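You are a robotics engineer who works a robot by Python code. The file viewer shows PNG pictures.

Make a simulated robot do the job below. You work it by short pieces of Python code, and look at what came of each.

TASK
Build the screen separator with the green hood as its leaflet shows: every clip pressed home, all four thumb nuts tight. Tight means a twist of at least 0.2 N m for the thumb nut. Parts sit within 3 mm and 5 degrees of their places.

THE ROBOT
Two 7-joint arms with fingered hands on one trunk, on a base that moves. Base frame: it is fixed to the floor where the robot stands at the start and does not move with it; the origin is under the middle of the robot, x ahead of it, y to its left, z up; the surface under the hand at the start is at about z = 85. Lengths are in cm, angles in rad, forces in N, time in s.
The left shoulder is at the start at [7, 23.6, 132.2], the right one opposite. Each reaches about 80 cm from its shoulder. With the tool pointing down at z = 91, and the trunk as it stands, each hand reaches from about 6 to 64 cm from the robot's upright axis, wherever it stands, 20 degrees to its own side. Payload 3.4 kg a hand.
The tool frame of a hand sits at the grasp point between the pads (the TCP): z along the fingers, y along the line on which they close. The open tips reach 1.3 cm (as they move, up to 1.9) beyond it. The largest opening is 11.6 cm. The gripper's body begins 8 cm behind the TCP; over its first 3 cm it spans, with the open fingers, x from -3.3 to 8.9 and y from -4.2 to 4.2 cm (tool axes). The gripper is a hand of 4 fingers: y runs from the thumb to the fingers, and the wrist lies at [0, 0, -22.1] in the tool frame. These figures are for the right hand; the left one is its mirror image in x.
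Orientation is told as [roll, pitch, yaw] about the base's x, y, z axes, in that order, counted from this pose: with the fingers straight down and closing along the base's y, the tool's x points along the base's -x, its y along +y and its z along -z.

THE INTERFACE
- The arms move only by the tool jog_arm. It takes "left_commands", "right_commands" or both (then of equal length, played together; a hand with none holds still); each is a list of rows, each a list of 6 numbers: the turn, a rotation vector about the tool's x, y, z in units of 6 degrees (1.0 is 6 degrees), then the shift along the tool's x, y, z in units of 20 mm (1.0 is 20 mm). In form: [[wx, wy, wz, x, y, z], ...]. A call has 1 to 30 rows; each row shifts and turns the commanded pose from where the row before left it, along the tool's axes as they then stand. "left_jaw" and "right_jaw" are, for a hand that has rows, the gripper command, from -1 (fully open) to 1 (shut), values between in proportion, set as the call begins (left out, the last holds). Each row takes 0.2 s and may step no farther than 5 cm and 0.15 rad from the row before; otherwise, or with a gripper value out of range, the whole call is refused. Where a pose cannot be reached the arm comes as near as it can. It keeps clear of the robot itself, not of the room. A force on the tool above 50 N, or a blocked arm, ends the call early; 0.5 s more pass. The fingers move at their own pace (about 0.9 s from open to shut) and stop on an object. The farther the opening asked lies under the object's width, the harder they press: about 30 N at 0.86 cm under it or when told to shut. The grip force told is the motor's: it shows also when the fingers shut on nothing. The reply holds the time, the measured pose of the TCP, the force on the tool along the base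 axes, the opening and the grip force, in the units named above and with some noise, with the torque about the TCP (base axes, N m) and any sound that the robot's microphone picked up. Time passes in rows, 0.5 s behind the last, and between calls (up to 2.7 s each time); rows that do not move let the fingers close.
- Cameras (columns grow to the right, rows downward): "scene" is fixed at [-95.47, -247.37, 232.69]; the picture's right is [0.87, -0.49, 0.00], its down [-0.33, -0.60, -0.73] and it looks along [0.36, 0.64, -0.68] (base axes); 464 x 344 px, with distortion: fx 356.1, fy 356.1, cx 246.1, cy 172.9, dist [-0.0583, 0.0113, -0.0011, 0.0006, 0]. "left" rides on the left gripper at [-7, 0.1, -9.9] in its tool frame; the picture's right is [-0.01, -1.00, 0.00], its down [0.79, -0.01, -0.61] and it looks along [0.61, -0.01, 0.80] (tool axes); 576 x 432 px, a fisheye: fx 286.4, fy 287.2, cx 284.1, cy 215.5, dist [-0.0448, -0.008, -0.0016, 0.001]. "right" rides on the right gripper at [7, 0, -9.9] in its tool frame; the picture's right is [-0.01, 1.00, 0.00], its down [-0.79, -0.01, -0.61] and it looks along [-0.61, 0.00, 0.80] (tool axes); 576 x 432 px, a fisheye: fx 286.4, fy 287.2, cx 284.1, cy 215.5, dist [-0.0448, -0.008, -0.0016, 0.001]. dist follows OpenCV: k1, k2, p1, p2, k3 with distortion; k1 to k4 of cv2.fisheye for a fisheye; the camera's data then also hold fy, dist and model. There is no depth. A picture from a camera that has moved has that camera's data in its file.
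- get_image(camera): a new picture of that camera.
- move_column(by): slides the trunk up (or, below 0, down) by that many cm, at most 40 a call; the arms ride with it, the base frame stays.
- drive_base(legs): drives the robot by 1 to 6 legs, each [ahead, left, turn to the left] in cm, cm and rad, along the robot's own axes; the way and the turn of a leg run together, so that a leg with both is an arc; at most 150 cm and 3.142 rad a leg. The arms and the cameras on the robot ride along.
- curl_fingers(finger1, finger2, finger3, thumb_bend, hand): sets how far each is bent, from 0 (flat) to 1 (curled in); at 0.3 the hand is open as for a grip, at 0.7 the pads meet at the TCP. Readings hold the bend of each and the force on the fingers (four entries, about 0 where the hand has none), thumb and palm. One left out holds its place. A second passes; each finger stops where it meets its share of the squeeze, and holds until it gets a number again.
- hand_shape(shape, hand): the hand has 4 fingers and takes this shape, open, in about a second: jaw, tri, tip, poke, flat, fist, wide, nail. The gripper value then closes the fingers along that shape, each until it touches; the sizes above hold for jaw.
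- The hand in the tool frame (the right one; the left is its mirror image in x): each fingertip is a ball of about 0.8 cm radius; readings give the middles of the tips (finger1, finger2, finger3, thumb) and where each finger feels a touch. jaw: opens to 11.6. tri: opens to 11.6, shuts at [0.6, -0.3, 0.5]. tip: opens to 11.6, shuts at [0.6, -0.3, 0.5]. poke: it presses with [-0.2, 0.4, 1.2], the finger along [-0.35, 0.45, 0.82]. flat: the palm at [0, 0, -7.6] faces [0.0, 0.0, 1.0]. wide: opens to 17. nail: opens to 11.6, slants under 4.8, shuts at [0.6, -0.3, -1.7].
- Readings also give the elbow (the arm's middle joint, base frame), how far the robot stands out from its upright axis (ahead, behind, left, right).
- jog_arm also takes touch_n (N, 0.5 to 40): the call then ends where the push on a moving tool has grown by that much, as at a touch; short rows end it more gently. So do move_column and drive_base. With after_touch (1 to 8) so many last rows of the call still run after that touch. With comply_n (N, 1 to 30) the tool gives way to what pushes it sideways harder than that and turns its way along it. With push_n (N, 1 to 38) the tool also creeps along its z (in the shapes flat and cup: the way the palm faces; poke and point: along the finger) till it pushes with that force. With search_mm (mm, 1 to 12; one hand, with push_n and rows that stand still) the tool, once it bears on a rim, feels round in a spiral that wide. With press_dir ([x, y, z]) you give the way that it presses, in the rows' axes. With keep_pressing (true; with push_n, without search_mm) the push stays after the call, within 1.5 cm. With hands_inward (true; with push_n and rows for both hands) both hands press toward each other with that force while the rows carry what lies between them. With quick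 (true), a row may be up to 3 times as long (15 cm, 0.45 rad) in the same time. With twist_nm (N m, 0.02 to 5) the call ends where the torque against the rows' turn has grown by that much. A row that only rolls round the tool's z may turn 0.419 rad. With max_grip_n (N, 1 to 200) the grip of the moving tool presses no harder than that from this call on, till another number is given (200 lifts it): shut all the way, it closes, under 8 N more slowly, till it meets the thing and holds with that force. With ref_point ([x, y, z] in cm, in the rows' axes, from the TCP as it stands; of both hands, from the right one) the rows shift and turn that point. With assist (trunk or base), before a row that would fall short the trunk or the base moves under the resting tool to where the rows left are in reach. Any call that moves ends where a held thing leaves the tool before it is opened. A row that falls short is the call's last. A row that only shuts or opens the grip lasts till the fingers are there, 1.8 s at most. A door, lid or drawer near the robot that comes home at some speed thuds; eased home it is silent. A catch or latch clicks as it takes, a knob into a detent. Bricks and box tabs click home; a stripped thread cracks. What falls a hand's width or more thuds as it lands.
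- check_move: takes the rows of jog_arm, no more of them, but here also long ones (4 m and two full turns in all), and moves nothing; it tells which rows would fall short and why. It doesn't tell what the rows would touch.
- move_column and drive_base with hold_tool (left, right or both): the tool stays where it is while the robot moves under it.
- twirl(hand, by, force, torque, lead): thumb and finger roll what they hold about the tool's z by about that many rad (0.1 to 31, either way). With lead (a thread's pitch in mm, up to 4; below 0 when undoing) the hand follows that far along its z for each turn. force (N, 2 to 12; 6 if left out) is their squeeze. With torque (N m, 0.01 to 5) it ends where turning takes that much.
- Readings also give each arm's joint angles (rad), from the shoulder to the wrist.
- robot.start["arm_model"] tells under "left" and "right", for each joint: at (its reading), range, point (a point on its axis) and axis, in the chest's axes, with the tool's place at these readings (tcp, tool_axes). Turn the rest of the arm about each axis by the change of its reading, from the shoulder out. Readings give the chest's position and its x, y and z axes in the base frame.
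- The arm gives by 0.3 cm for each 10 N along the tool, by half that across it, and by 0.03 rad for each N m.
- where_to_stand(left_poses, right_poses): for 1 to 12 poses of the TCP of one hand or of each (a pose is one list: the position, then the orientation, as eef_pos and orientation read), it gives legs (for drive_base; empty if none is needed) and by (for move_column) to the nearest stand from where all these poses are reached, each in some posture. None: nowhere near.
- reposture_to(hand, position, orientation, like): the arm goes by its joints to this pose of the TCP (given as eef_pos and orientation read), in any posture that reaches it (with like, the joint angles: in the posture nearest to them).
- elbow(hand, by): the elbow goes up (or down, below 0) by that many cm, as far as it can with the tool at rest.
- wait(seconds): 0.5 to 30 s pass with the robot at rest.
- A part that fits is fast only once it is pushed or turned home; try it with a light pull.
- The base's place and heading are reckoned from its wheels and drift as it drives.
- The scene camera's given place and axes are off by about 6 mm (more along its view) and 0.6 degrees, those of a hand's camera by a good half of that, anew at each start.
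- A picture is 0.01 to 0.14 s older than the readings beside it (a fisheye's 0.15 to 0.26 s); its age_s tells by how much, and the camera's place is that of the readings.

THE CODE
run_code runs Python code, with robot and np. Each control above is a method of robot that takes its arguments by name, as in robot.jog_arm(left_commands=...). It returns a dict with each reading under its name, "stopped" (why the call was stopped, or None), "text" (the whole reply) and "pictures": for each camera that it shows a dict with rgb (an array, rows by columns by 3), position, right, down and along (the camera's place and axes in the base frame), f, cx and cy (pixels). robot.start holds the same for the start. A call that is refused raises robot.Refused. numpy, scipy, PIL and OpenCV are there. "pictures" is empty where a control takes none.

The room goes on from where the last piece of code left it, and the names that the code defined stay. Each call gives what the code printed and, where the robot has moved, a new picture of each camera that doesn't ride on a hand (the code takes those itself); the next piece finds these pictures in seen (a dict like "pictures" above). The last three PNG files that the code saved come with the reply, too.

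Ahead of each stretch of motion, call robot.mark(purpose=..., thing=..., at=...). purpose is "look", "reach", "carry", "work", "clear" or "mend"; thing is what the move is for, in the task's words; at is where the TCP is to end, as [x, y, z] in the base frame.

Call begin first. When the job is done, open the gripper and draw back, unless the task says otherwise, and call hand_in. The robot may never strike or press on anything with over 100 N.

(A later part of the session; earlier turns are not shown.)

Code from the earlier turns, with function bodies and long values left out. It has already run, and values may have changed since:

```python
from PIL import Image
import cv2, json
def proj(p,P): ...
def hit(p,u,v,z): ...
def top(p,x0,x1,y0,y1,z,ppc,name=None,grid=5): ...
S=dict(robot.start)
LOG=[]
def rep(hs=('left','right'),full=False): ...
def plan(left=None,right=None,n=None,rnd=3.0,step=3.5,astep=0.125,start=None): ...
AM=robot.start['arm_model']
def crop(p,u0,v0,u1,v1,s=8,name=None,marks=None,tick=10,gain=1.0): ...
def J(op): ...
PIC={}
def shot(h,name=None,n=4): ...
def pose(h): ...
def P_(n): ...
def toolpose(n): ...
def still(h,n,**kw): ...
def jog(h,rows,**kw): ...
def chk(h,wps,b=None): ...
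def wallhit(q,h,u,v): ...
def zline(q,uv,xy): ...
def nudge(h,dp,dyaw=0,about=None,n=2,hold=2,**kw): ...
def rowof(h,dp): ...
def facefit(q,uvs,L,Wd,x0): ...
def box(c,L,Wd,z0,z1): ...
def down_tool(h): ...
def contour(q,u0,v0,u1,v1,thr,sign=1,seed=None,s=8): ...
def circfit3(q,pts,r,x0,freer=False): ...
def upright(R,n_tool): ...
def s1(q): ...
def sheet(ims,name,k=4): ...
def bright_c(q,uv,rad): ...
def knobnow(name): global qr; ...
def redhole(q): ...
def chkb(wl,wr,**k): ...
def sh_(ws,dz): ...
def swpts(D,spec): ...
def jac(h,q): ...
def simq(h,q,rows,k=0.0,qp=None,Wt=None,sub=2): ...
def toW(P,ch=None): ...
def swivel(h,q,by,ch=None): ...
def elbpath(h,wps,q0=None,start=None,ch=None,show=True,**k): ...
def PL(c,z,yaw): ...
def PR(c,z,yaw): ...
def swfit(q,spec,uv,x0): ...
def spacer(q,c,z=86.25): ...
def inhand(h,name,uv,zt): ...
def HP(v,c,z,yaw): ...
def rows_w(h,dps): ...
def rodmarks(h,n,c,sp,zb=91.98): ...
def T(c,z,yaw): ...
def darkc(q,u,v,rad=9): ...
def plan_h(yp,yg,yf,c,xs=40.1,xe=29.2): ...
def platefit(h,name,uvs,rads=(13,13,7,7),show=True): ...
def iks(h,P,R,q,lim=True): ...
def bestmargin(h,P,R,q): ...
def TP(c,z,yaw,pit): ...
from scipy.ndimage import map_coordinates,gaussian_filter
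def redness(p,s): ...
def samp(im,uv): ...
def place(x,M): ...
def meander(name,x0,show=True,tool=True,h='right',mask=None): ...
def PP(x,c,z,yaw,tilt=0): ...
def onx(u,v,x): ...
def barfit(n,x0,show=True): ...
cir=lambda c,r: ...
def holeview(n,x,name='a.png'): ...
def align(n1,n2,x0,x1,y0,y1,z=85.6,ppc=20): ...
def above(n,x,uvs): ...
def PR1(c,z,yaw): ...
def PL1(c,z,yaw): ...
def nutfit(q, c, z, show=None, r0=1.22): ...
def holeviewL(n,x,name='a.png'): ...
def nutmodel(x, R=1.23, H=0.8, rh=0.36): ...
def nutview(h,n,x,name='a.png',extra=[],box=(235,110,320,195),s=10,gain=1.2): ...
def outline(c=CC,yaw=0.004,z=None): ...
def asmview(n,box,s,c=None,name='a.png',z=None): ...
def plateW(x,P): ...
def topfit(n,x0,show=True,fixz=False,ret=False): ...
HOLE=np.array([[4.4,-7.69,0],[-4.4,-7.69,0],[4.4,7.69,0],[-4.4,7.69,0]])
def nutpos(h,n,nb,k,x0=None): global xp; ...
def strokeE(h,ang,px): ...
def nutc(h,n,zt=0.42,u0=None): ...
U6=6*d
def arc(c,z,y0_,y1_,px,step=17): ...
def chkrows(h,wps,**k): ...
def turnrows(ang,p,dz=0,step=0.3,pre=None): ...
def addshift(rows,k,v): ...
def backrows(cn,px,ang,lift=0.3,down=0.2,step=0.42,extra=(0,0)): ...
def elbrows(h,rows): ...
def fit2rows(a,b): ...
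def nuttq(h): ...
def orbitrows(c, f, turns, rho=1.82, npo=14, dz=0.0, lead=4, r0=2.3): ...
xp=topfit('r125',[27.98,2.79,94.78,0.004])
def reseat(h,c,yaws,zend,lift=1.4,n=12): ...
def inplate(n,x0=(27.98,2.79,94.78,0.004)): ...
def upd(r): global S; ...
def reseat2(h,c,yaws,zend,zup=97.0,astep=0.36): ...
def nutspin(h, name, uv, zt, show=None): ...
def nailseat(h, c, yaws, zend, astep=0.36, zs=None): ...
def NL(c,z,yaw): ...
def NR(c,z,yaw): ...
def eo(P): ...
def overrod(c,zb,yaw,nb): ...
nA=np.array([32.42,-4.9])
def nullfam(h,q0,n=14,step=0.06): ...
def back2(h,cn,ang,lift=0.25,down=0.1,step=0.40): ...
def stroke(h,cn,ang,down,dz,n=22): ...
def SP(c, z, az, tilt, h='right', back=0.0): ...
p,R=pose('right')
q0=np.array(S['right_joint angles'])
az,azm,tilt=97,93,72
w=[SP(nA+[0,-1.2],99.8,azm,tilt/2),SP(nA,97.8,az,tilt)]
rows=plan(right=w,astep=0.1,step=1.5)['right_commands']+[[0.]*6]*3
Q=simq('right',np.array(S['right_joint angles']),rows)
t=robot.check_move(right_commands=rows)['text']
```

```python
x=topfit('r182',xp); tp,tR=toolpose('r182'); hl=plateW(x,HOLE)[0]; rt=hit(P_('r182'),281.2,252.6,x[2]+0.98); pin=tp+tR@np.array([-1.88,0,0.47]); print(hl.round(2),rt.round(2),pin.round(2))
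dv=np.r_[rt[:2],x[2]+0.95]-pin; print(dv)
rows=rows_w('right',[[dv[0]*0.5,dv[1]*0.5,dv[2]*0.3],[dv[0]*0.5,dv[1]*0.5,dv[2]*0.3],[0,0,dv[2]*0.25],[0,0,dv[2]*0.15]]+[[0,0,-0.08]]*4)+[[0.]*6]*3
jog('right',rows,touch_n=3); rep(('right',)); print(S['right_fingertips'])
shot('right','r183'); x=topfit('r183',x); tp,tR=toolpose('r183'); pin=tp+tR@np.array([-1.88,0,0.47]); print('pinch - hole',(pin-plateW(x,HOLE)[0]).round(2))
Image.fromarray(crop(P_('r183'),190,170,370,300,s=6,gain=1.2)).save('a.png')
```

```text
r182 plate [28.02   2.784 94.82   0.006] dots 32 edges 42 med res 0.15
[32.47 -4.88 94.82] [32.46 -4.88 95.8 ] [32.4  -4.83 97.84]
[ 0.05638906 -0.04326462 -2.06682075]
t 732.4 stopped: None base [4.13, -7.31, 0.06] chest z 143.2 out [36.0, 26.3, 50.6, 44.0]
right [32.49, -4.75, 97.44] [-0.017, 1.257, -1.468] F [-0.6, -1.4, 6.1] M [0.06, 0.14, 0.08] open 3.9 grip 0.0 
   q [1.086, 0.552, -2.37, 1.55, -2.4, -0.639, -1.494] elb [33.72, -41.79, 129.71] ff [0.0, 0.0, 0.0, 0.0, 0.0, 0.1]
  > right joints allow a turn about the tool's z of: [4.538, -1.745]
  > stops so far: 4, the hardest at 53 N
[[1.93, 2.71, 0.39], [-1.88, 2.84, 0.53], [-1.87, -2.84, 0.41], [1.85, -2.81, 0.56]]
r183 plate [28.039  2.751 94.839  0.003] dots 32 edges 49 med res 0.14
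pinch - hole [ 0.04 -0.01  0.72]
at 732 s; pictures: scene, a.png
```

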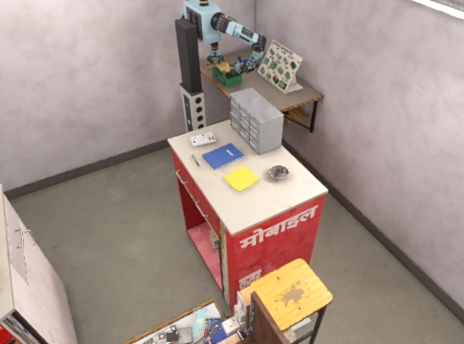

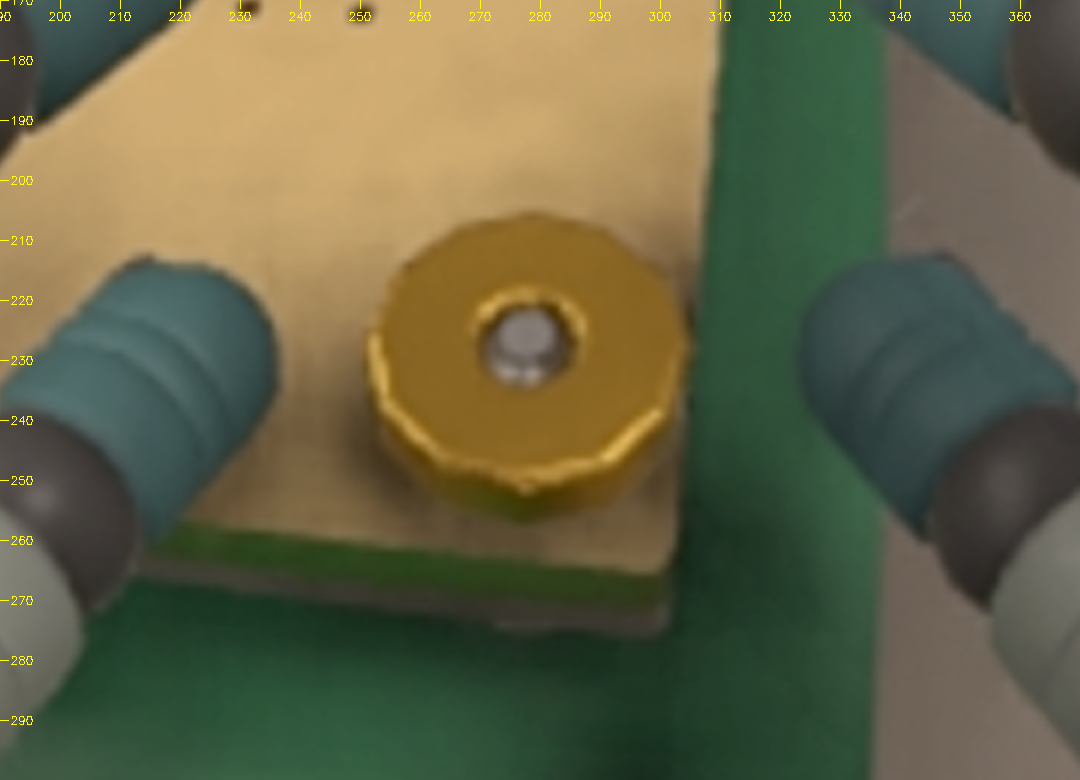

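```python
robot.mark(purpose="work",thing="thumb nut on rod A",at=[32.5,-4.7,97.5])
jog('right',rows_w('right',[[0,0,0.1]])+[[0.]*6]*5,right_jaw=1,max_grip_n=22); rep(('right',)); print(S['right_fingertips'],S['right_mean force'])
def sidetq(h='right'):
    p,R=pose(h); r_=R@np.array([-1.88 if h=='right' else 1.88,0,0.47])/100; return round(S[h+'_moment'][2]-np.cross(r_,S[h+'_force'])[2],3)
print(sidetq())
shot('right','r184'); x=topfit('r184',x); tp,tR=toolpose('r184'); pin=tp+tR@np.array([-1.88,0,0.47]); print('pinch - hole',(pin-plateW(x,HOLE)[0]).round(2))
Image.fromarray(crop(P_('r184'),190,170,370,300,s=6,gain=1.2)).save('a.png')
```

```text
t 734.2 stopped: None base [4.13, -7.31, 0.06] chest z 143.19 out [36.0, 26.3, 50.6, 44.0]
right [32.51, -4.75, 97.5] [-0.009, 1.258, -1.456] F [-0.2, -0.2, 0.7] M [-0.03, 0.0, 0.01] open 0.24 grip 5.4 
   q [1.086, 0.553, -2.368, 1.555, -2.398, -0.634, -1.499] elb [33.87, -41.99, 130.07] ff [0.1, 0.0, 0.1, 0.0, 0.1, 0.0]
  > right joints allow a turn about the tool's z of: [4.538, -1.745]
  > stops so far: 4, the hardest at 53 N
[[1.87, 0.75, 0.48], [-1.86, 1.77, 0.48], [-1.92, -1.93, 0.47], [1.87, -0.45, 0.49]] [0.31, -1.41, 1.1]
0.01
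r184 plate [27.959  2.821 94.821  0.008] dots 30 edges 39 med res 0.11
pinch - hole [ 0.08 -0.04  0.79]
at 734 s; pictures: scene, a.png
```

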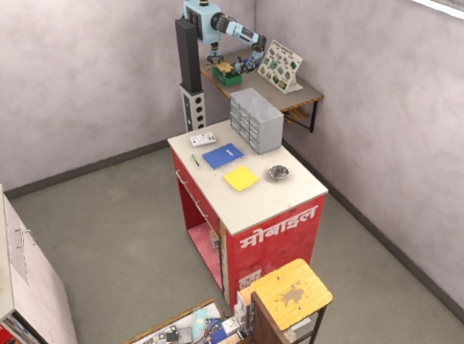

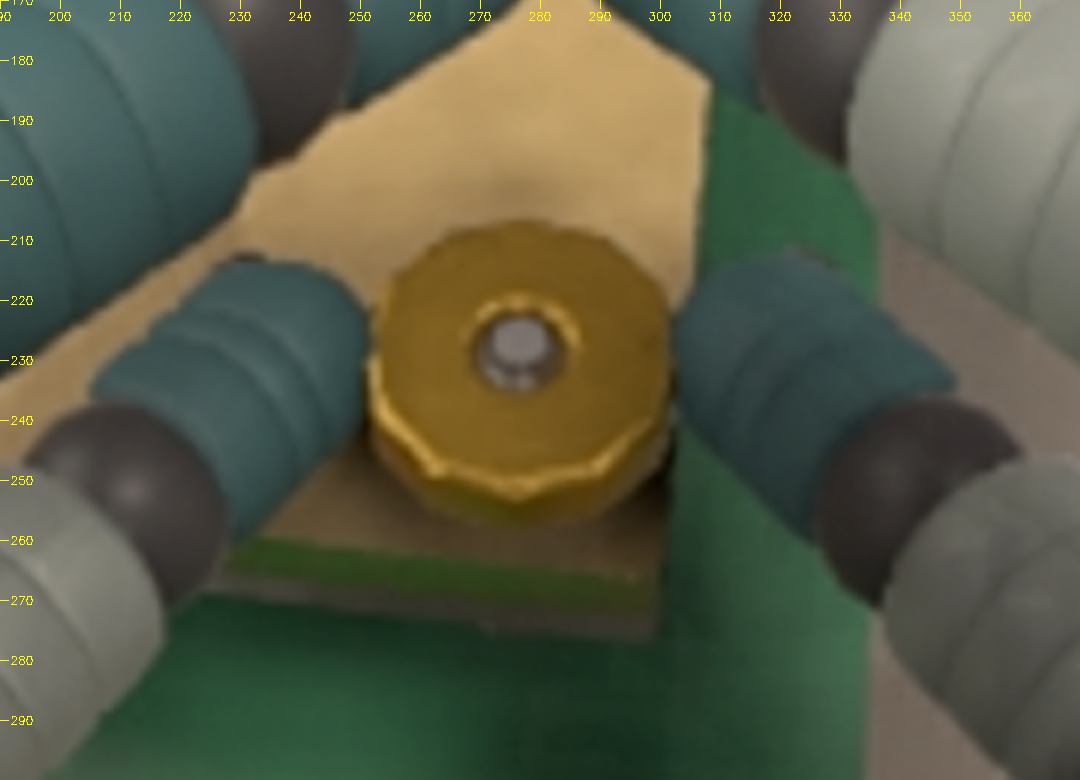

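```python
still('right',3); rep(('right',)); print(S['right_fingertips'],S['right_bend'],sidetq())
for L in LOG:
    for h in ('right','left'):
        f=L.get(h+'_finger forces')
        if f and L[h+'_shape']!='fingers' and min(f[1],f[2])>4 and max(f[0],f[4])<1: print(L['time'],h,L[h+'_shape'],L[h+'_gripper_force'],f,L[h+'_fingertips'])
```

```text
t 735.0 stopped: None base [4.13, -7.31, 0.06] chest z 143.19 out [36.0, 26.3, 50.6, 44.0]
right [32.48, -4.76, 97.48] [-0.011, 1.258, -1.455] F [-0.9, -0.2, -0.2] M [-0.03, 0.03, 0.06] open 0.29 grip 21.5 
   q [1.086, 0.553, -2.37, 1.553, -2.4, -0.635, -1.497] elb [33.87, -41.99, 130.07] ff [0.1, 19.6, 19.9, 0.0, 0.0, 0.0]
  > right_touch: [-, [-1.89, 1.19, 0.41], [-1.79, -1.3, 0.57], -]
  > right joints allow a turn about the tool's z of: [4.538, -1.745]
  > stops so far: 4, the hardest at 53 N
[[1.9, 0.46, 0.28], [-1.81, 1.45, 0.45], [-1.88, -1.63, 0.42], [1.85, -0.06, 0.27]] [0.71, 0.65, 0.65, 0.7] 0.061
157.5 right wide 0.0 [0.0, 7.1, 6.4, 0.0, 0.0, 0.0] [[1.87, 4.76, 0.47], [-1.95, 4.83, 0.37], [-1.88, -4.74, 0.5], [1.88, -4.82, 0.4]]
158.4 right wide 0.0 [0.1, 5.8, 7.6, 0.0, 0.0, 0.1] [[1.87, 4.76, 0.47], [-1.93, 4.79, 0.5], [-1.88, -4.74, 0.5], [1.88, -4.82, 0.4]]
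160.0 right wide 0.1 [0.0, 6.2, 7.2, 0.0, 0.1, 0.0] [[1.87, 4.76, 0.47], [-1.93, 4.79, 0.5], [-1.93, -4.75, 0.42], [1.88, -4.82, 0.4]]
177.3 right wide 0.0 [0.0, 6.0, 5.5, 0.0, 0.1, 0.0] [[1.87, 4.76, 0.47], [-1.85, 4.84, 0.4], [-1.89, -4.8, 0.35], [1.88, -4.82, 0.4]]
178.5 right wide 0.1 [0.1, 13.2, 11.6, 0.1, 0.0, 0.1] [[1.87, 4.76, 0.47], [-1.87, 4.82, 0.54], [-1.97, -4.9, 0.44], [1.88, -4.82, 0.4]]
179.6 right wide 0.1 [0.1, 13.6, 11.8, 0.0, 0.0, 0.1] [[1.87, 4.76, 0.47], [-1.89, 4.8, 0.47], [-1.97, -4.9, 0.44], [1.88, -4.82, 0.4]]
182.1 right wide 0.2 [0.0, 12.9, 11.6, 0.0, 0.0, 0.0] [[1.87, 4.76, 0.47], [-1.89, 4.8, 0.47], [-1.97, -4.9, 0.44], [1.88, -4.82, 0.4]]
185.3 right wide 0.0 [0.0, 14.6, 12.4, 0.1, 0.0, 0.0] [[1.87, 4.76, 0.47], [-1.88, 4.73, 0.49], [-1.97, -4.9, 0.44], [1.88, -4.82, 0.4]]
186.9 right wide 0.1 [0.0, 14.1, 13.5, 0.0, 0.0, 0.1] [[1.87, 4.76, 0.47], [-1.88, 4.73, 0.49], [-1.97, -4.9, 0.44], [1.88, -4.82, 0.4]]
190.0 right wide 0.1 [0.1, 12.8, 14.5, 0.0, 0.0, 0.0] [[1.87, 4.76, 0.47], [-1.88, 4.73, 0.49], [-1.97, -4.9, 0.44], [1.88, -4.82, 0.4]]
193.2 right wide 0.1 [0.0, 14.8, 15.2, 0.0, 0.0, 0.0] [[1.87, 4.76, 0.47], [-1.88, 4.73, 0.49], [-1.97, -4.9, 0.44], [1.88, -4.82, 0.4]]
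195.2 right wide 0.0 [0.0, 14.2, 15.3, 0.0, 0.0, 0.0] [[1.87, 4.76, 0.47], [-1.91, 4.8, 0.42], [-1.97, -4.9, 0.44], [1.88, -4.82, 0.4]]
198.5 right wide 0.2 [0.0, 10.7, 12.7, 0.1, 0.0, 0.0] [[1.87, 4.76, 0.47], [-1.9, 4.83, 0.47], [-1.97, -4.9, 0.44], [1.88, -4.82, 0.4]]
200.6 right wide 0.0 [0.1, 10.3, 11.1, 0.1, 0.0, 0.0] [[1.87, 4.76, 0.47], [-1.83, 4.79, 0.3], [-1.97, -4.9, 0.44], [1.88, -4.82, 0.4]]
203.1 right wide 0.0 [0.0, 11.9, 15.1, 0.0, 0.1, 0.0] [[1.87, 4.76, 0.47], [-1.92, 4.9, 0.43], [-1.97, -4.9, 0.44], [1.88, -4.82, 0.4]]
232.7 right wide 15.1 [0.0, 19.5, 22.3, 0.0, 0.0, 0.0] [[1.87, 0.54, 0.56], [-1.93, 1.01, 0.39], [-1.88, -1.04, 0.37], [1.8, -0.4, 0.43]]
233.7 right wide 14.8 [0.0, 12.4, 13.0, 0.0, 0.0, 0.1] [[1.87, 0.54, 0.56], [-1.93, 1.01, 0.39], [-1.9, -0.89, 0.43], [1.8, -0.4, 0.43]]
735.0 right tip 21.5 [0.1, 19.6, 19.9, 0.0, 0.0, 0.0] [[1.9, 0.46, 0.28], [-1.81, 1.45, 0.45], [-1.88, -1.63, 0.42], [1.85, -0.06, 0.27]]
at 735 s; pictures: scene
```

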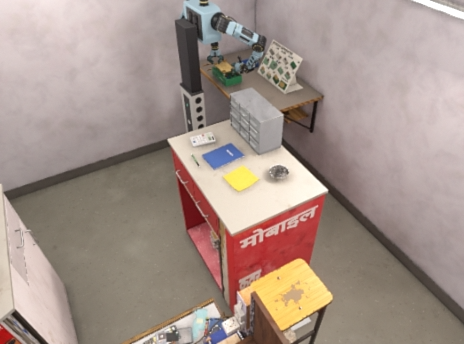

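```python
shot('right','r185')
def sidetwist(h,ang,n,c,stop,hold=1,**kw):
    p,R=pose(h); wv=R.T@np.array([0,0,-ang/n])/U6
    jog(h,[list(wv)+[0,0,0]]*n+[[0.]*6]*hold,ref_point=[float(v) for v in c],twist_nm=stop,**kw)
def topview(n,c,z,s=150,rad=2.2):
    q=inplate(n); return top(q,c[0]-rad,c[0]+rad,c[1]-rad,c[1]+rad,z,s,grid=0)
tp,tR=toolpose('r185'); x=topfit('r185',x); cA=tR.T@(np.r_[plateW(x,HOLE)[0][:2],x[2]+0.75]-tp); print(cA)
sidetwist('right',0.15,5,cA,0.3); rep(('right',)); print(S['right_fingertips'],sidetq())
shot('right','r186'); x2=topfit('r186',x); tp,tR=toolpose('r186'); pin=tp+tR@np.array([-1.88,0,0.47]); print('pinch - hole',(pin-plateW(x2,HOLE)[0]).round(2))
Image.fromarray(np.hstack([crop(P_(n),225,190,335,280,s=8,gain=1.4) for n in ('r185','r186')])).save('a.png')
Image.fromarray(np.hstack([topview(n,HOLE[0],0.8) for n in ('r183','r185','r186')])).save('b.png')
```

```text
r185 plate [27.981  2.803 94.809  0.009] dots 33 edges 39 med res 0.11
[-1.90596432 -0.02484669  0.51037095]
t 736.6 stopped: None base [4.13, -7.32, 0.058] chest z 143.22 out [33.6, 26.3, 50.3, 46.9]
right [32.65, -5.43, 97.41] [-0.002, 1.257, -1.61] F [0.0, -11.3, 3.0] M [-0.16, -0.12, -0.13] open 0.21 grip 21.7 
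   q [0.951, 0.672, -2.229, 1.639, -2.278, -0.539, -1.686] elb [30.91, -44.61, 128.59] ff [0.0, 18.5, 27.9, 0.0, 0.0, 0.0]
  > right_touch: [-, [-1.94, 0.99, 1.01], [-1.94, -1.0, 0.55], -]
  > right joints allow a turn about the tool's z of: [4.887, -1.571]
  > stops so far: 4, the hardest at 53 N
[[1.89, 0.83, 0.47], [-1.9, 0.77, 0.13], [-1.91, -0.97, 0.1], [1.83, 0.4, -0.01]] -0.131
r186 plate [28.062  2.914 94.798  0.003] dots 38 edges 40 med res 0.1
pinch - hole [ 0.09 -0.81  0.74]
at 737 s; pictures: scene, a.png, b.png
```

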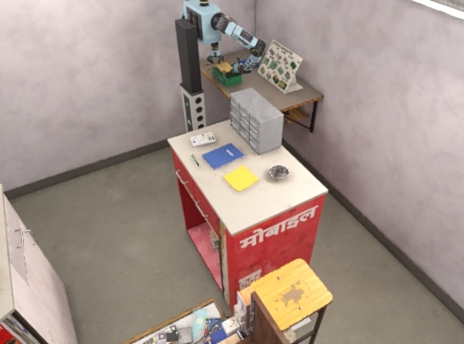

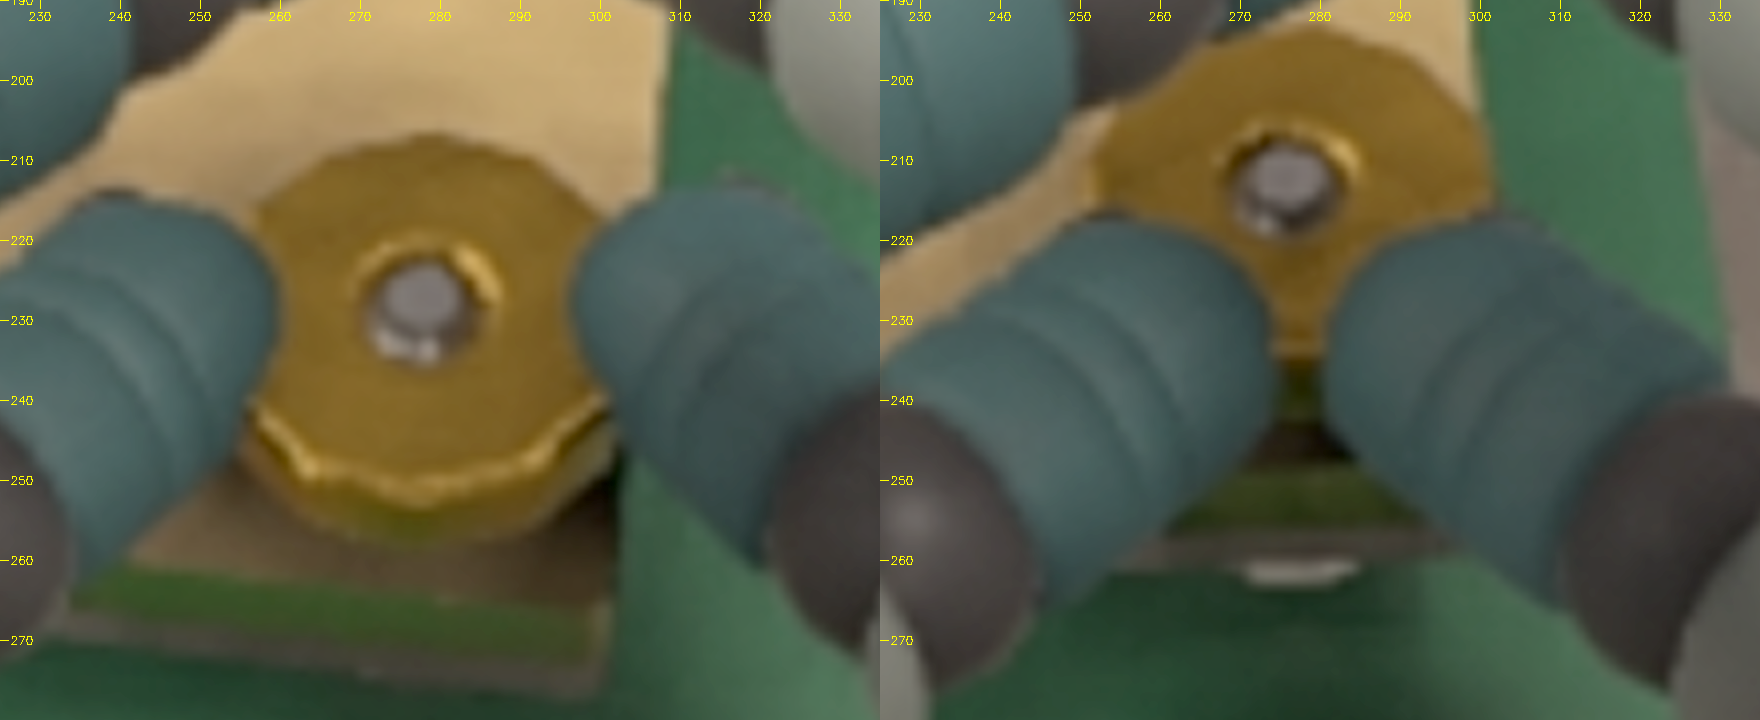

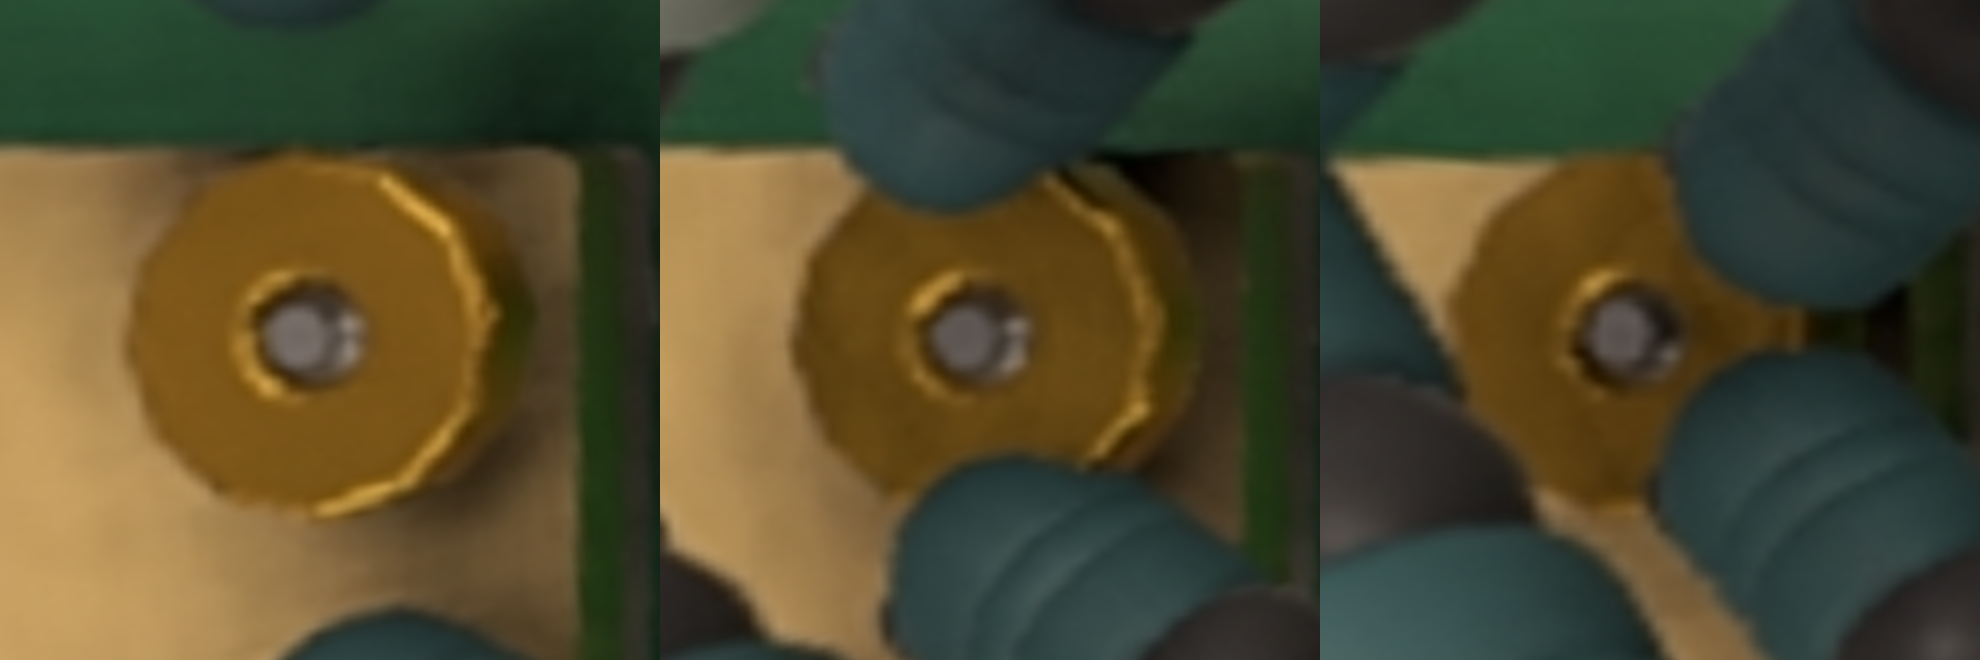

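```python
robot.mark(purpose="mend",thing="grip on thumb nut on rod A",at=[32.4,-6.8,94.0])
jog('right',[[0.]*6]+rows_w('right',[[0,0,0.5],[0,0,0.8]])+[[0.]*6]*2,right_jaw=J(4.2),max_grip_n=15); rep(('right',))
shot('right','r187'); x2=topfit('r187',x)
def spinW(n,k,z=0.8,show=True):
    # angle (CCW, mod 30) of the nut's corners in the plate frame, from the far outline and the near highlight
    q=inplate(n); im=gaussian_filter(q['rgb'].astype(float),(0.5,0.5,0)); c=HOLE[k]; A=np.radians(np.arange(0,360,2.)); rad=np.linspace(0.95,1.45,51)
    M=np.array([samp(im.mean(2),proj(q,np.c_[c[0]+rad*np.cos(a),c[1]+rad*np.sin(a),z+0*rad])) for a in A]).T
    return M
ims=[topview(n,HOLE[0],0.8,s=170,rad=1.8) for n in ('r181','r183','r187')]
for im in ims:
    c0=im.shape[0]//2
    for a in range(0,360,30): cv2.line(im,(int(c0+225*np.cos(np.radians(a))),int(c0-225*np.sin(np.radians(a)))),(int(c0+260*np.cos(np.radians(a))),int(c0-260*np.sin(np.radians(a)))),(0,255,255),1)
Image.fromarray(np.hstack(ims)).save('a.png')
```

```text
t 739.6 stopped: None base [4.13, -7.31, 0.06] chest z 143.35 out [34.5, 26.3, 50.6, 47.1]
right [32.52, -4.93, 98.8] [0.007, 1.262, -1.597] F [0.6, -0.1, -0.3] M [-0.01, -0.01, 0.01] open 4.22 grip 0.1 
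   q [0.972, 0.698, -2.218, 1.696, -2.274, -0.51, -1.698] elb [30.8, -45.02, 129.3] ff [0.0, 0.0, 0.1, 0.0, 0.0, 0.0]
  > right joints allow a turn about the tool's z of: [4.887, -1.745]
  > stops so far: 4, the hardest at 53 N
r187 plate [27.995  2.774 95.109  0.007] dots 25 edges 42 med res 0.12
at 740 s; pictures: scene, a.png
```

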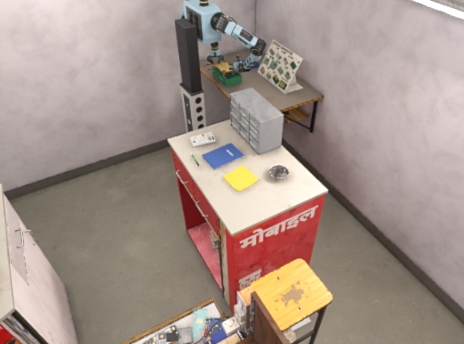

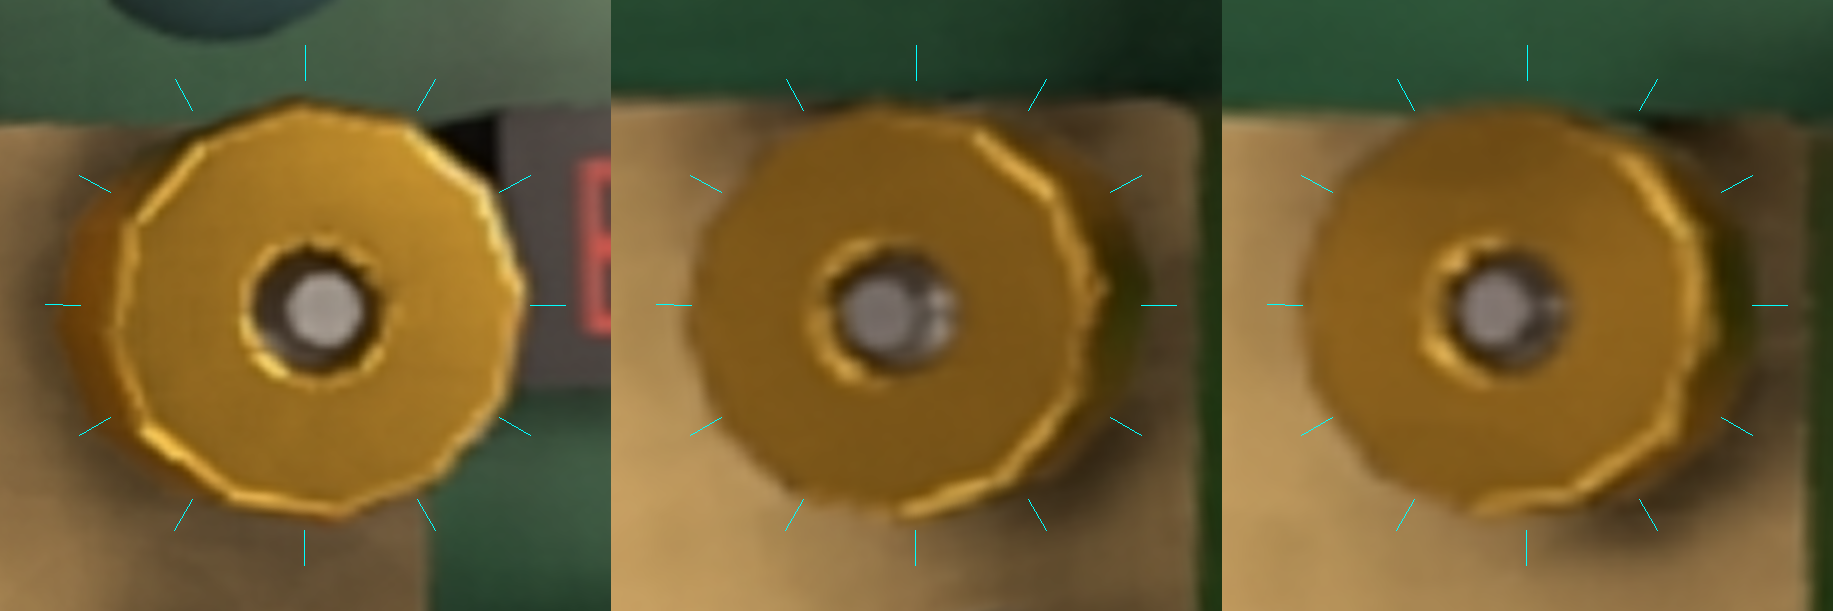

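```python
robot.mark(purpose="reach",thing="thumb nut on rod A",at=[float(v) for v in NR(nA,94.05,-22)[0]])
w=[SP(nA+[0,-1.5],99.0,92,36),NR(nA,98.6,-86)]
rows=plan(right=w,astep=0.11,step=1.6)['right_commands']; Q=simq('right',np.array(S['right_joint angles']),rows); print(Q[::3].round(2),np.abs(np.diff(Q,axis=0)).max().round(2))
t=robot.check_move(right_commands=rows)['text']; print(t[:80])
if t.startswith('every') and np.abs(np.diff(Q,axis=0)).max()<0.4:
    jog('right',rows); upd(robot.hand_shape(shape='nail',hand='right'))
    rr=nailseat('right',(32.42,-4.9),(-70,-45,-22),94.2,astep=0.2,zs=(97.8,96.2,94.9))
    print(robot.check_move(right_commands=[[float(v) for v in r] for r in rr])['text'][:60])
    jog('right',rr,right_jaw=J(3.3),quick=True); rep(('right',)); print(S['right_fingertips'])
    shot('right','r188'); x=topfit('r188',xp); print('  plate - tcp',round(x[2]-toolpose('r188')[0][2],2))
    Image.fromarray(crop(P_('r188'),200,110,360,240,s=6,gain=1.0)).save('a.png')
```

```text
[[ 0.97  0.7  -2.22  1.7  -2.27 -0.51 -1.7 ]
 [ 0.99  0.8  -2.06  1.92 -2.16 -0.02 -1.82]
 [ 0.91  0.78 -1.81  2.06 -2.3   0.57 -1.67]
 [ 0.99  0.6  -1.81  2.05 -2.3   0.99 -1.53]
 [ 1.04  0.38 -1.84  1.92 -2.22  1.31 -1.46]] 0.23
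every row is in reach
right fingertips at the last pose, as now bent (base frame
every row is in reach
right fingertips at the last pose, as 
t 746.2 stopped: None base [4.13, -7.31, 0.06] chest z 143.22 out [38.4, 26.3, 50.7, 33.0]
right [33.96, -5.49, 94.08] [-0.001, 0.001, -0.39] F [0.7, -0.5, -1.1] M [0.05, 0.0, -0.01] open 3.23 grip 0.1 
   q [1.157, 0.204, -2.053, 1.7, -2.103, 1.112, -2.539] elb [37.05, -32.18, 131.15] ff [0.1, 0.0, 0.0, 0.0, 0.0, 0.0]
  > right joints allow a turn about the tool's z of: [6.109, -0.698]
  > stops so far: 4, the hardest at 53 N
[[1.92, 2.36, -1.67], [-1.89, 2.31, -1.69], [-1.84, -2.48, -1.75], [1.91, -2.35, -1.67]]
r188 plate [28.05   2.875 94.735  0.007] dots 18 edges 32 med res 0.34
  plate - tcp 0.64
at 746 s; pictures: scene, a.png
```

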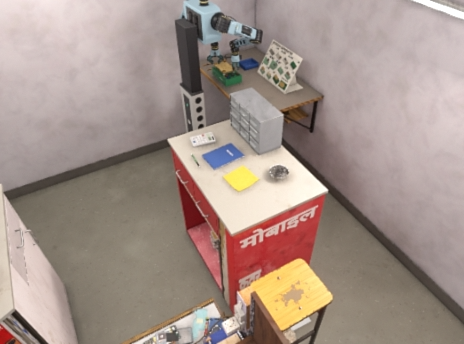

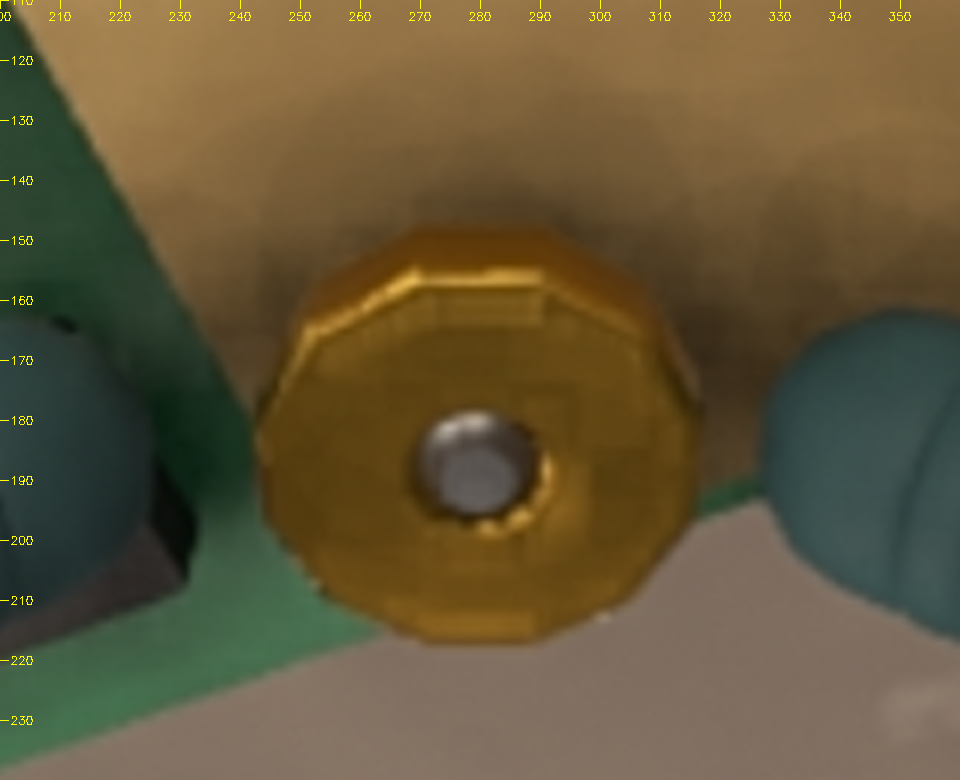

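```python
shot('right','r189'); shot('left','l156')
a=crop(P_('r189'),200,110,360,270,s=5); b=crop(P_('l156'),200,110,360,270,s=5)
Image.fromarray(np.hstack([a,b])).save('a.png')
Image.fromarray(np.hstack([P_('r189')['rgb'],P_('l156')['rgb']])).save('b.png')
for n in ('r189','l156'):
    x=topfit(n,xp); print(n,'plate-TCP',round(x[2]-toolpose(n)[0][2],3), toolpose(n)[0].round(2))
rep(full=True)
```

```text
r189 plate [28.05   2.876 94.735  0.007] dots 18 edges 32 med res 0.34
r189 plate-TCP 0.643 [33.93 -5.45 94.09]
l156 plate [28.068  2.806 94.633  0.007] dots 33 edges 28 med res 0.14
l156 plate-TCP 0.712 [24.46 12.19 93.92]
t 746.2 stopped: None base [4.13, -7.31, 0.06] chest z 143.22 out [38.4, 26.3, 50.7, 33.0]
left [24.54, 12.3, 93.9] [0.001, -0.005, -2.015] F [0.5, -0.1, 0.0] M [0.01, -0.03, 0.01] open 3.43 grip 0.1 
   q [-0.164, 0.88, -0.869, 2.213, 0.384, -1.395, 0.543] elb [7.16, 36.32, 124.19] ff [0.1, 0.0, 0.0, 0.1, 0.0, 0.0]
right [33.96, -5.49, 94.08] [-0.001, 0.001, -0.39] F [0.7, -0.5, -1.1] M [0.05, 0.0, -0.01] open 3.23 grip 0.1 
   q [1.157, 0.204, -2.053, 1.7, -2.103, 1.112, -2.539] elb [37.05, -32.18, 131.15] ff [0.1, 0.0, 0.0, 0.0, 0.0, 0.0]
  > time: 746.2
  > left_eef_pos: [24.54, 12.3, 93.9]
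  > left_orientation: [0.001, -0.005, -2.015]
  > left_force: [0.5, -0.1, 0.0]
  > left_mean force: [-0.1, 0.39, 0.16]
  > left_moment: [0.01, -0.03, 0.01]
  > left_opening: 3.43
  > left_gripper_force: 0.1
  > left_shape: nail
  > left_bend: [0.62, 0.62, 0.62, 0.48]
  > left_finger forces: [0.1, 0.0, 0.0, 0.1, 0.0, 0.0]
  > left_fingertips: [[-1.89, 2.52, -1.62], [1.92, 2.35, -1.71], [1.91, -2.56, -1.71], [-1.9, -2.53, -1.66]]
  > left_joint angles: [-0.164, 0.88, -0.869, 2.213, 0.384, -1.395, 0.543]
  > left_elbow: [7.16, 36.32, 124.19]
  > right_eef_pos: [33.96, -5.49, 94.08]
  > right_orientation: [-0.001, 0.001, -0.39]
  > right_force: [0.7, -0.5, -1.1]
  > right_mean force: [-0.09, -0.06, 0.05]
  > right_moment: [0.05, 0.0, -0.01]
  > right_opening: 3.23
  > right_gripper_force: 0.1
  > right_shape: nail
  > right_bend: [0.62, 0.62, 0.63, 0.48]
  > right_finger forces: [0.1, 0.0, 0.0, 0.0, 0.0, 0.0]
  > right_fingertips: [[1.92, 2.36, -1.67], [-1.89, 2.31, -1.69], [-1.84, -2.48, -1.75], [1.91, -2.35, -1.67]]
  > right_joint angles: [1.157, 0.204, -2.053, 1.7, -2.103, 1.112, -2.539]
  > right_elbow: [37.05, -32.18, 131.15]
  > right joints allow a turn about the tool's z of: [6.109, -0.698]
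  > trunk travel left (down, up): [-93.9, 0.1]
  > robot x, y, heading: [4.13, -7.31, 0.06]
  > stands out: [38.4, 26.3, 50.7, 33.0]
  > chest position: [4.23, -7.29, 143.22]
  > chest axes: [[0.9983, 0.0586, -0.0016], [-0.0586, 0.9983, -0.0008], [0.0016, 0.0009, 1.0]]
  > stops so far: 4, the hardest at 53 N
at 746 s; pictures: a.png, b.png
```

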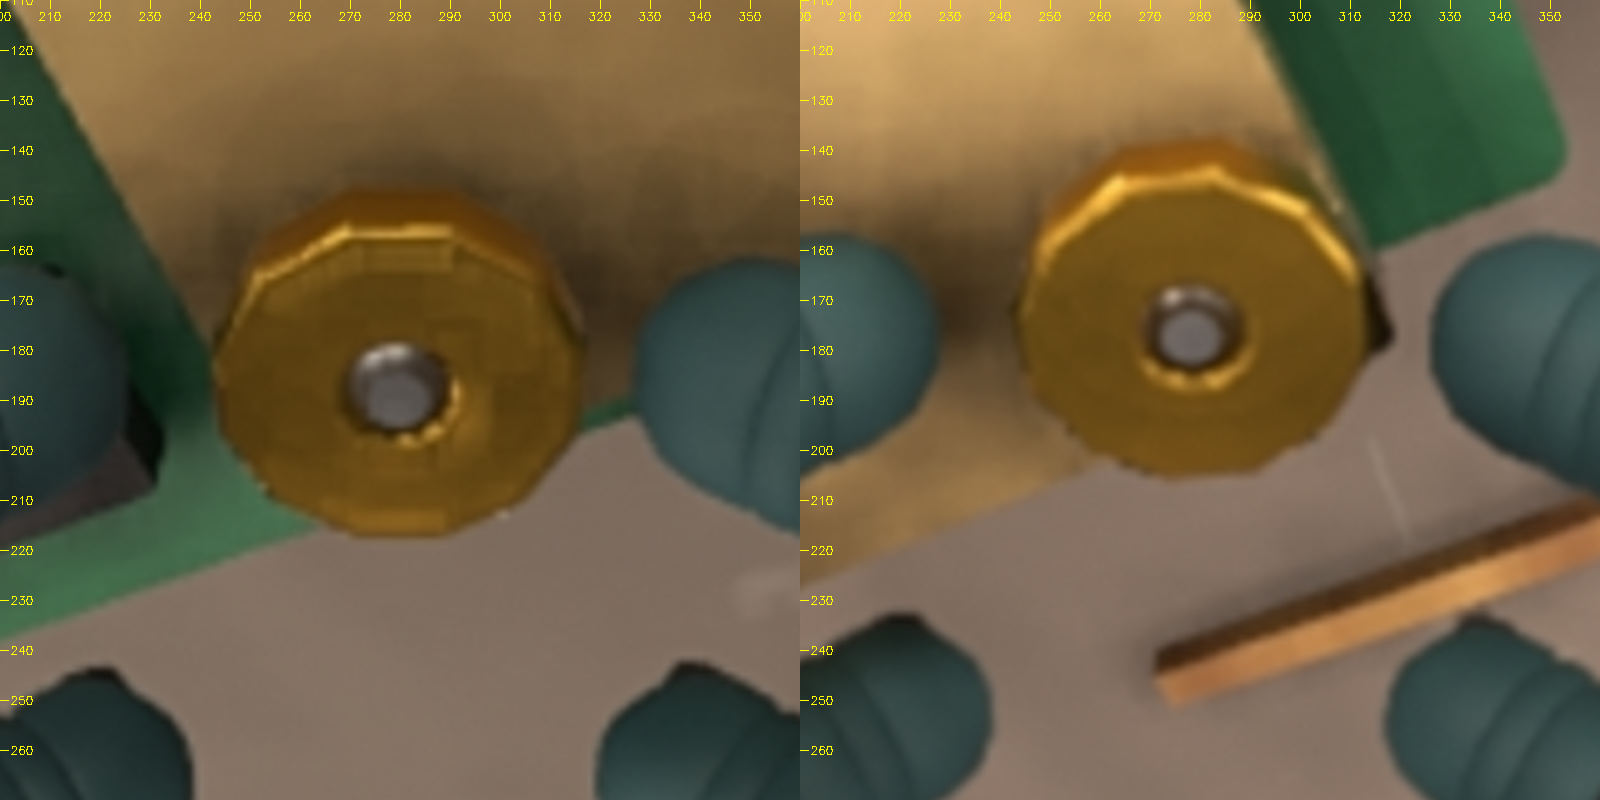

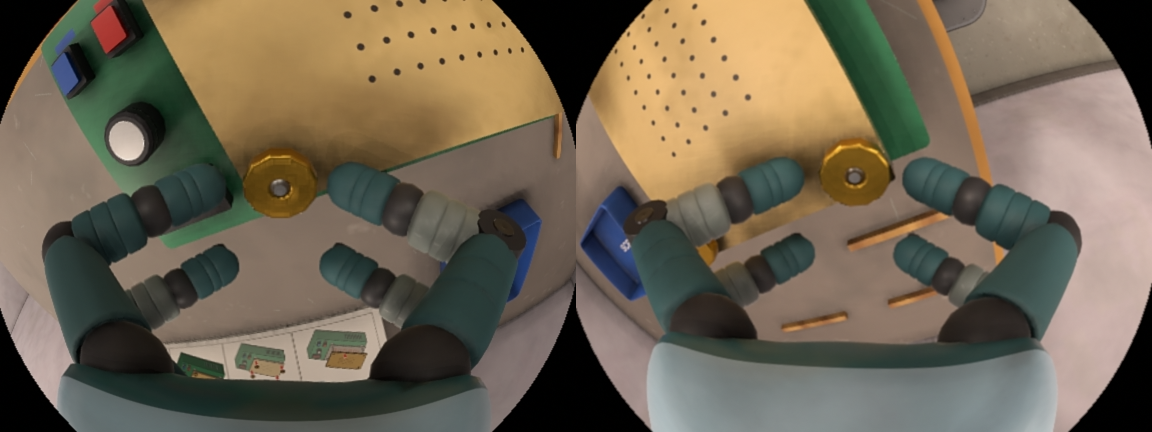

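```python
cr,_=darkc(P_('r189'),279.5,187.5,rad=12); print(cr)
print('A',inhand('right','r189',(279.7,187.5),-1.47).round(2))
print('D',inhand('left','l156',(278.3,176.5),-1.62).round(2), inhand('left','l156',(278.3,176.5),-1.55).round(2))
import math
print(S['right_touch'] if 'right_touch' in S else None)
# outline fit of nut top: diameter in px -> height
for h,n,uv in (('right','r189',[(243,186),(316.5,186)]),('left','l156',[(244,175),(313,175)])):
    for zt in (-1.4,-1.5,-1.6,-1.7):
        a=inhand(h,n,uv[0],zt); b=inhand(h,n,uv[1],zt); print(h,zt,np.linalg.norm(a-b).round(3))
```

```text
[280.16699883 187.81296346]
A [ 1.63  0.12 -1.47]
D [-1.88 -0.06 -1.62] [-1.84 -0.06 -1.55]
None
right -1.4 2.417
right -1.5 2.387
right -1.6 2.356
right -1.7 2.326
left -1.4 2.421
left -1.5 2.394
left -1.6 2.366
left -1.7 2.338
at 746 s; pictures: none, as the robot has not moved
```

```python
robot.mark(purpose='reach',thing='thumb nut',at=[34.05,-5.45,93.97])
jog('right',[[0,0,0,-0.12/2,0.07/2,0.11/2]]+[[0.]*6]*3)
shot('right','r190'); crop(P_('r190'),170,110,390,270,s=5,name='a.png')
x=topfit('r190',xp); print('plate-TCP',round(x[2]-toolpose('r190')[0][2],3)); rep(('right',))
c,_=darkc(P_('r190'),279,185,rad=12); print(c, inhand('right','r190',c,-0.83-(x[2]-toolpose('r190')[0][2])).round(2))
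```

```text
r190 plate [28.112  2.739 94.709  0.009] dots 18 edges 31 med res 0.33
plate-TCP 0.789
t 747.1 stopped: None base [4.13, -7.31, 0.06] chest z 143.22 out [38.5, 26.3, 50.7, 33.0]
right [34.14, -5.6, 94.01] [-0.001, 0.003, -0.39] F [0.7, 1.1, 0.3] M [0.0, 0.04, 0.06] open 3.23 grip 0.1 
   q [1.155, 0.202, -2.053, 1.691, -2.1, 1.108, -2.546] elb [36.6, -32.06, 131.01] ff [0.0, 0.0, 0.0, 0.0, 0.1, 0.0]
  > right joints allow a turn about the tool's z of: [6.109, -0.524]
  > stops so far: 4, the hardest at 53 N
[283.35576147 182.71450634] [ 1.9   0.25 -1.62]
at 747 s; pictures: scene, a.png
```

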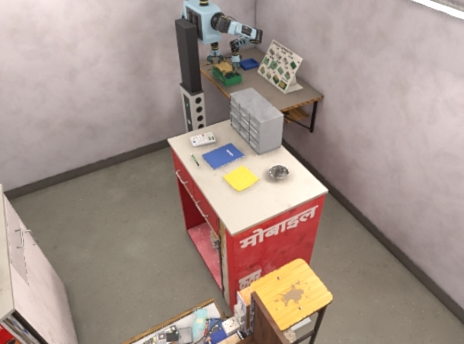

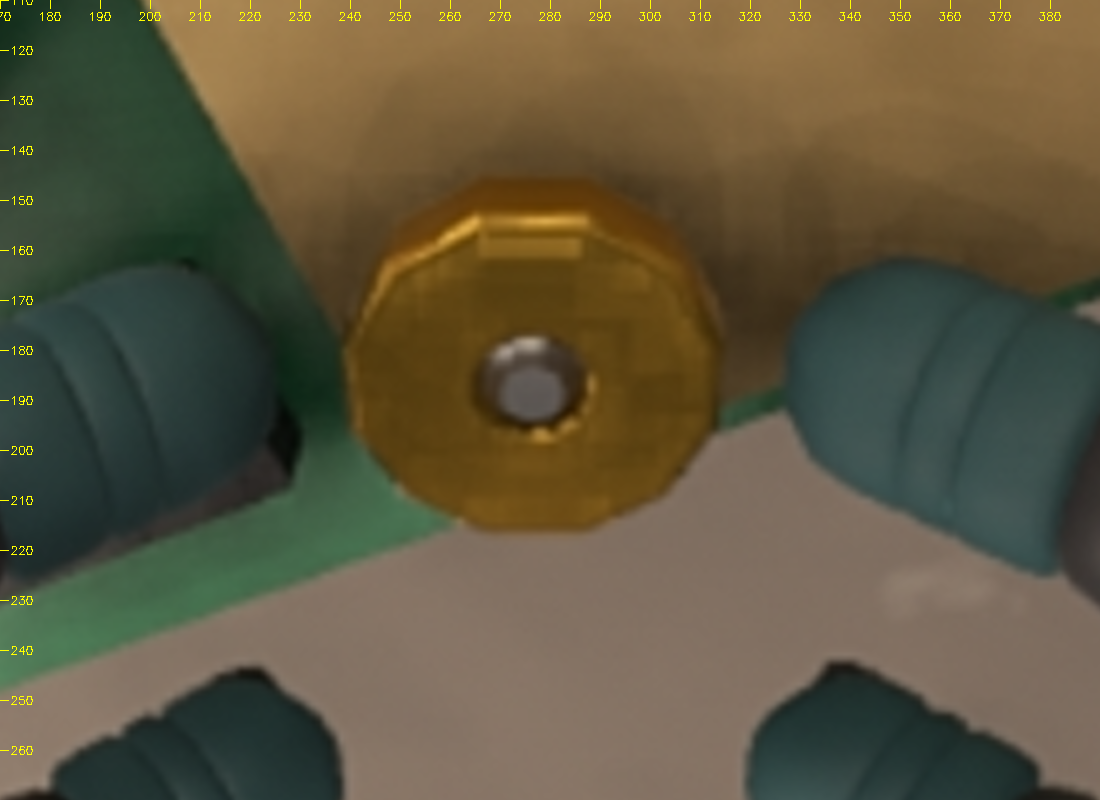

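```python
robot.mark(purpose='work',thing='thumb nut',at=[34.1,-5.55,93.92])
jog('right',[[0.]*6]*2+[[0,0,0,0,0,0.06/2]]+[[0.]*6]*4,right_jaw=1,max_grip_n=20)
shot('right','r191'); crop(P_('r191'),170,110,390,270,s=5,name='a.png')
x=topfit('r191',xp); print('plate-TCP',round(x[2]-toolpose('r191')[0][2],3)); rep(('right',)); print(S['right_fingertips'],S['right_mean force'],nuttq('right'))
```

```text
r191 plate [28.113  2.732 94.757  0.009] dots 18 edges 33 med res 0.34
plate-TCP 0.828
t 749.6 stopped: None base [4.13, -7.31, 0.06] chest z 143.16 out [38.4, 26.3, 50.7, 32.9]
right [34.11, -5.56, 94.02] [-0.001, 0.001, -0.39] F [-3.0, 0.8, 1.7] M [0.01, 0.03, 0.02] open 0.97 grip 4.7 
   q [1.155, 0.201, -2.053, 1.689, -2.101, 1.108, -2.546] elb [36.6, -32.06, 131.01] ff [10.4, 0.0, 0.0, 0.1, 9.0, 0.1]
  > right_touch: [[1.8, 1.19, -1.66], -, -, [1.77, -1.26, -1.87]]
  > right joints allow a turn about the tool's z of: [6.109, -0.524]
  > stops so far: 4, the hardest at 53 N
[[1.92, 1.49, -1.97], [-1.92, 0.4, -1.84], [-1.96, -0.43, -1.91], [1.91, -1.6, -1.91]] [-1.03, 0.18, 0.3] 0.013
at 750 s; pictures: scene, a.png
```

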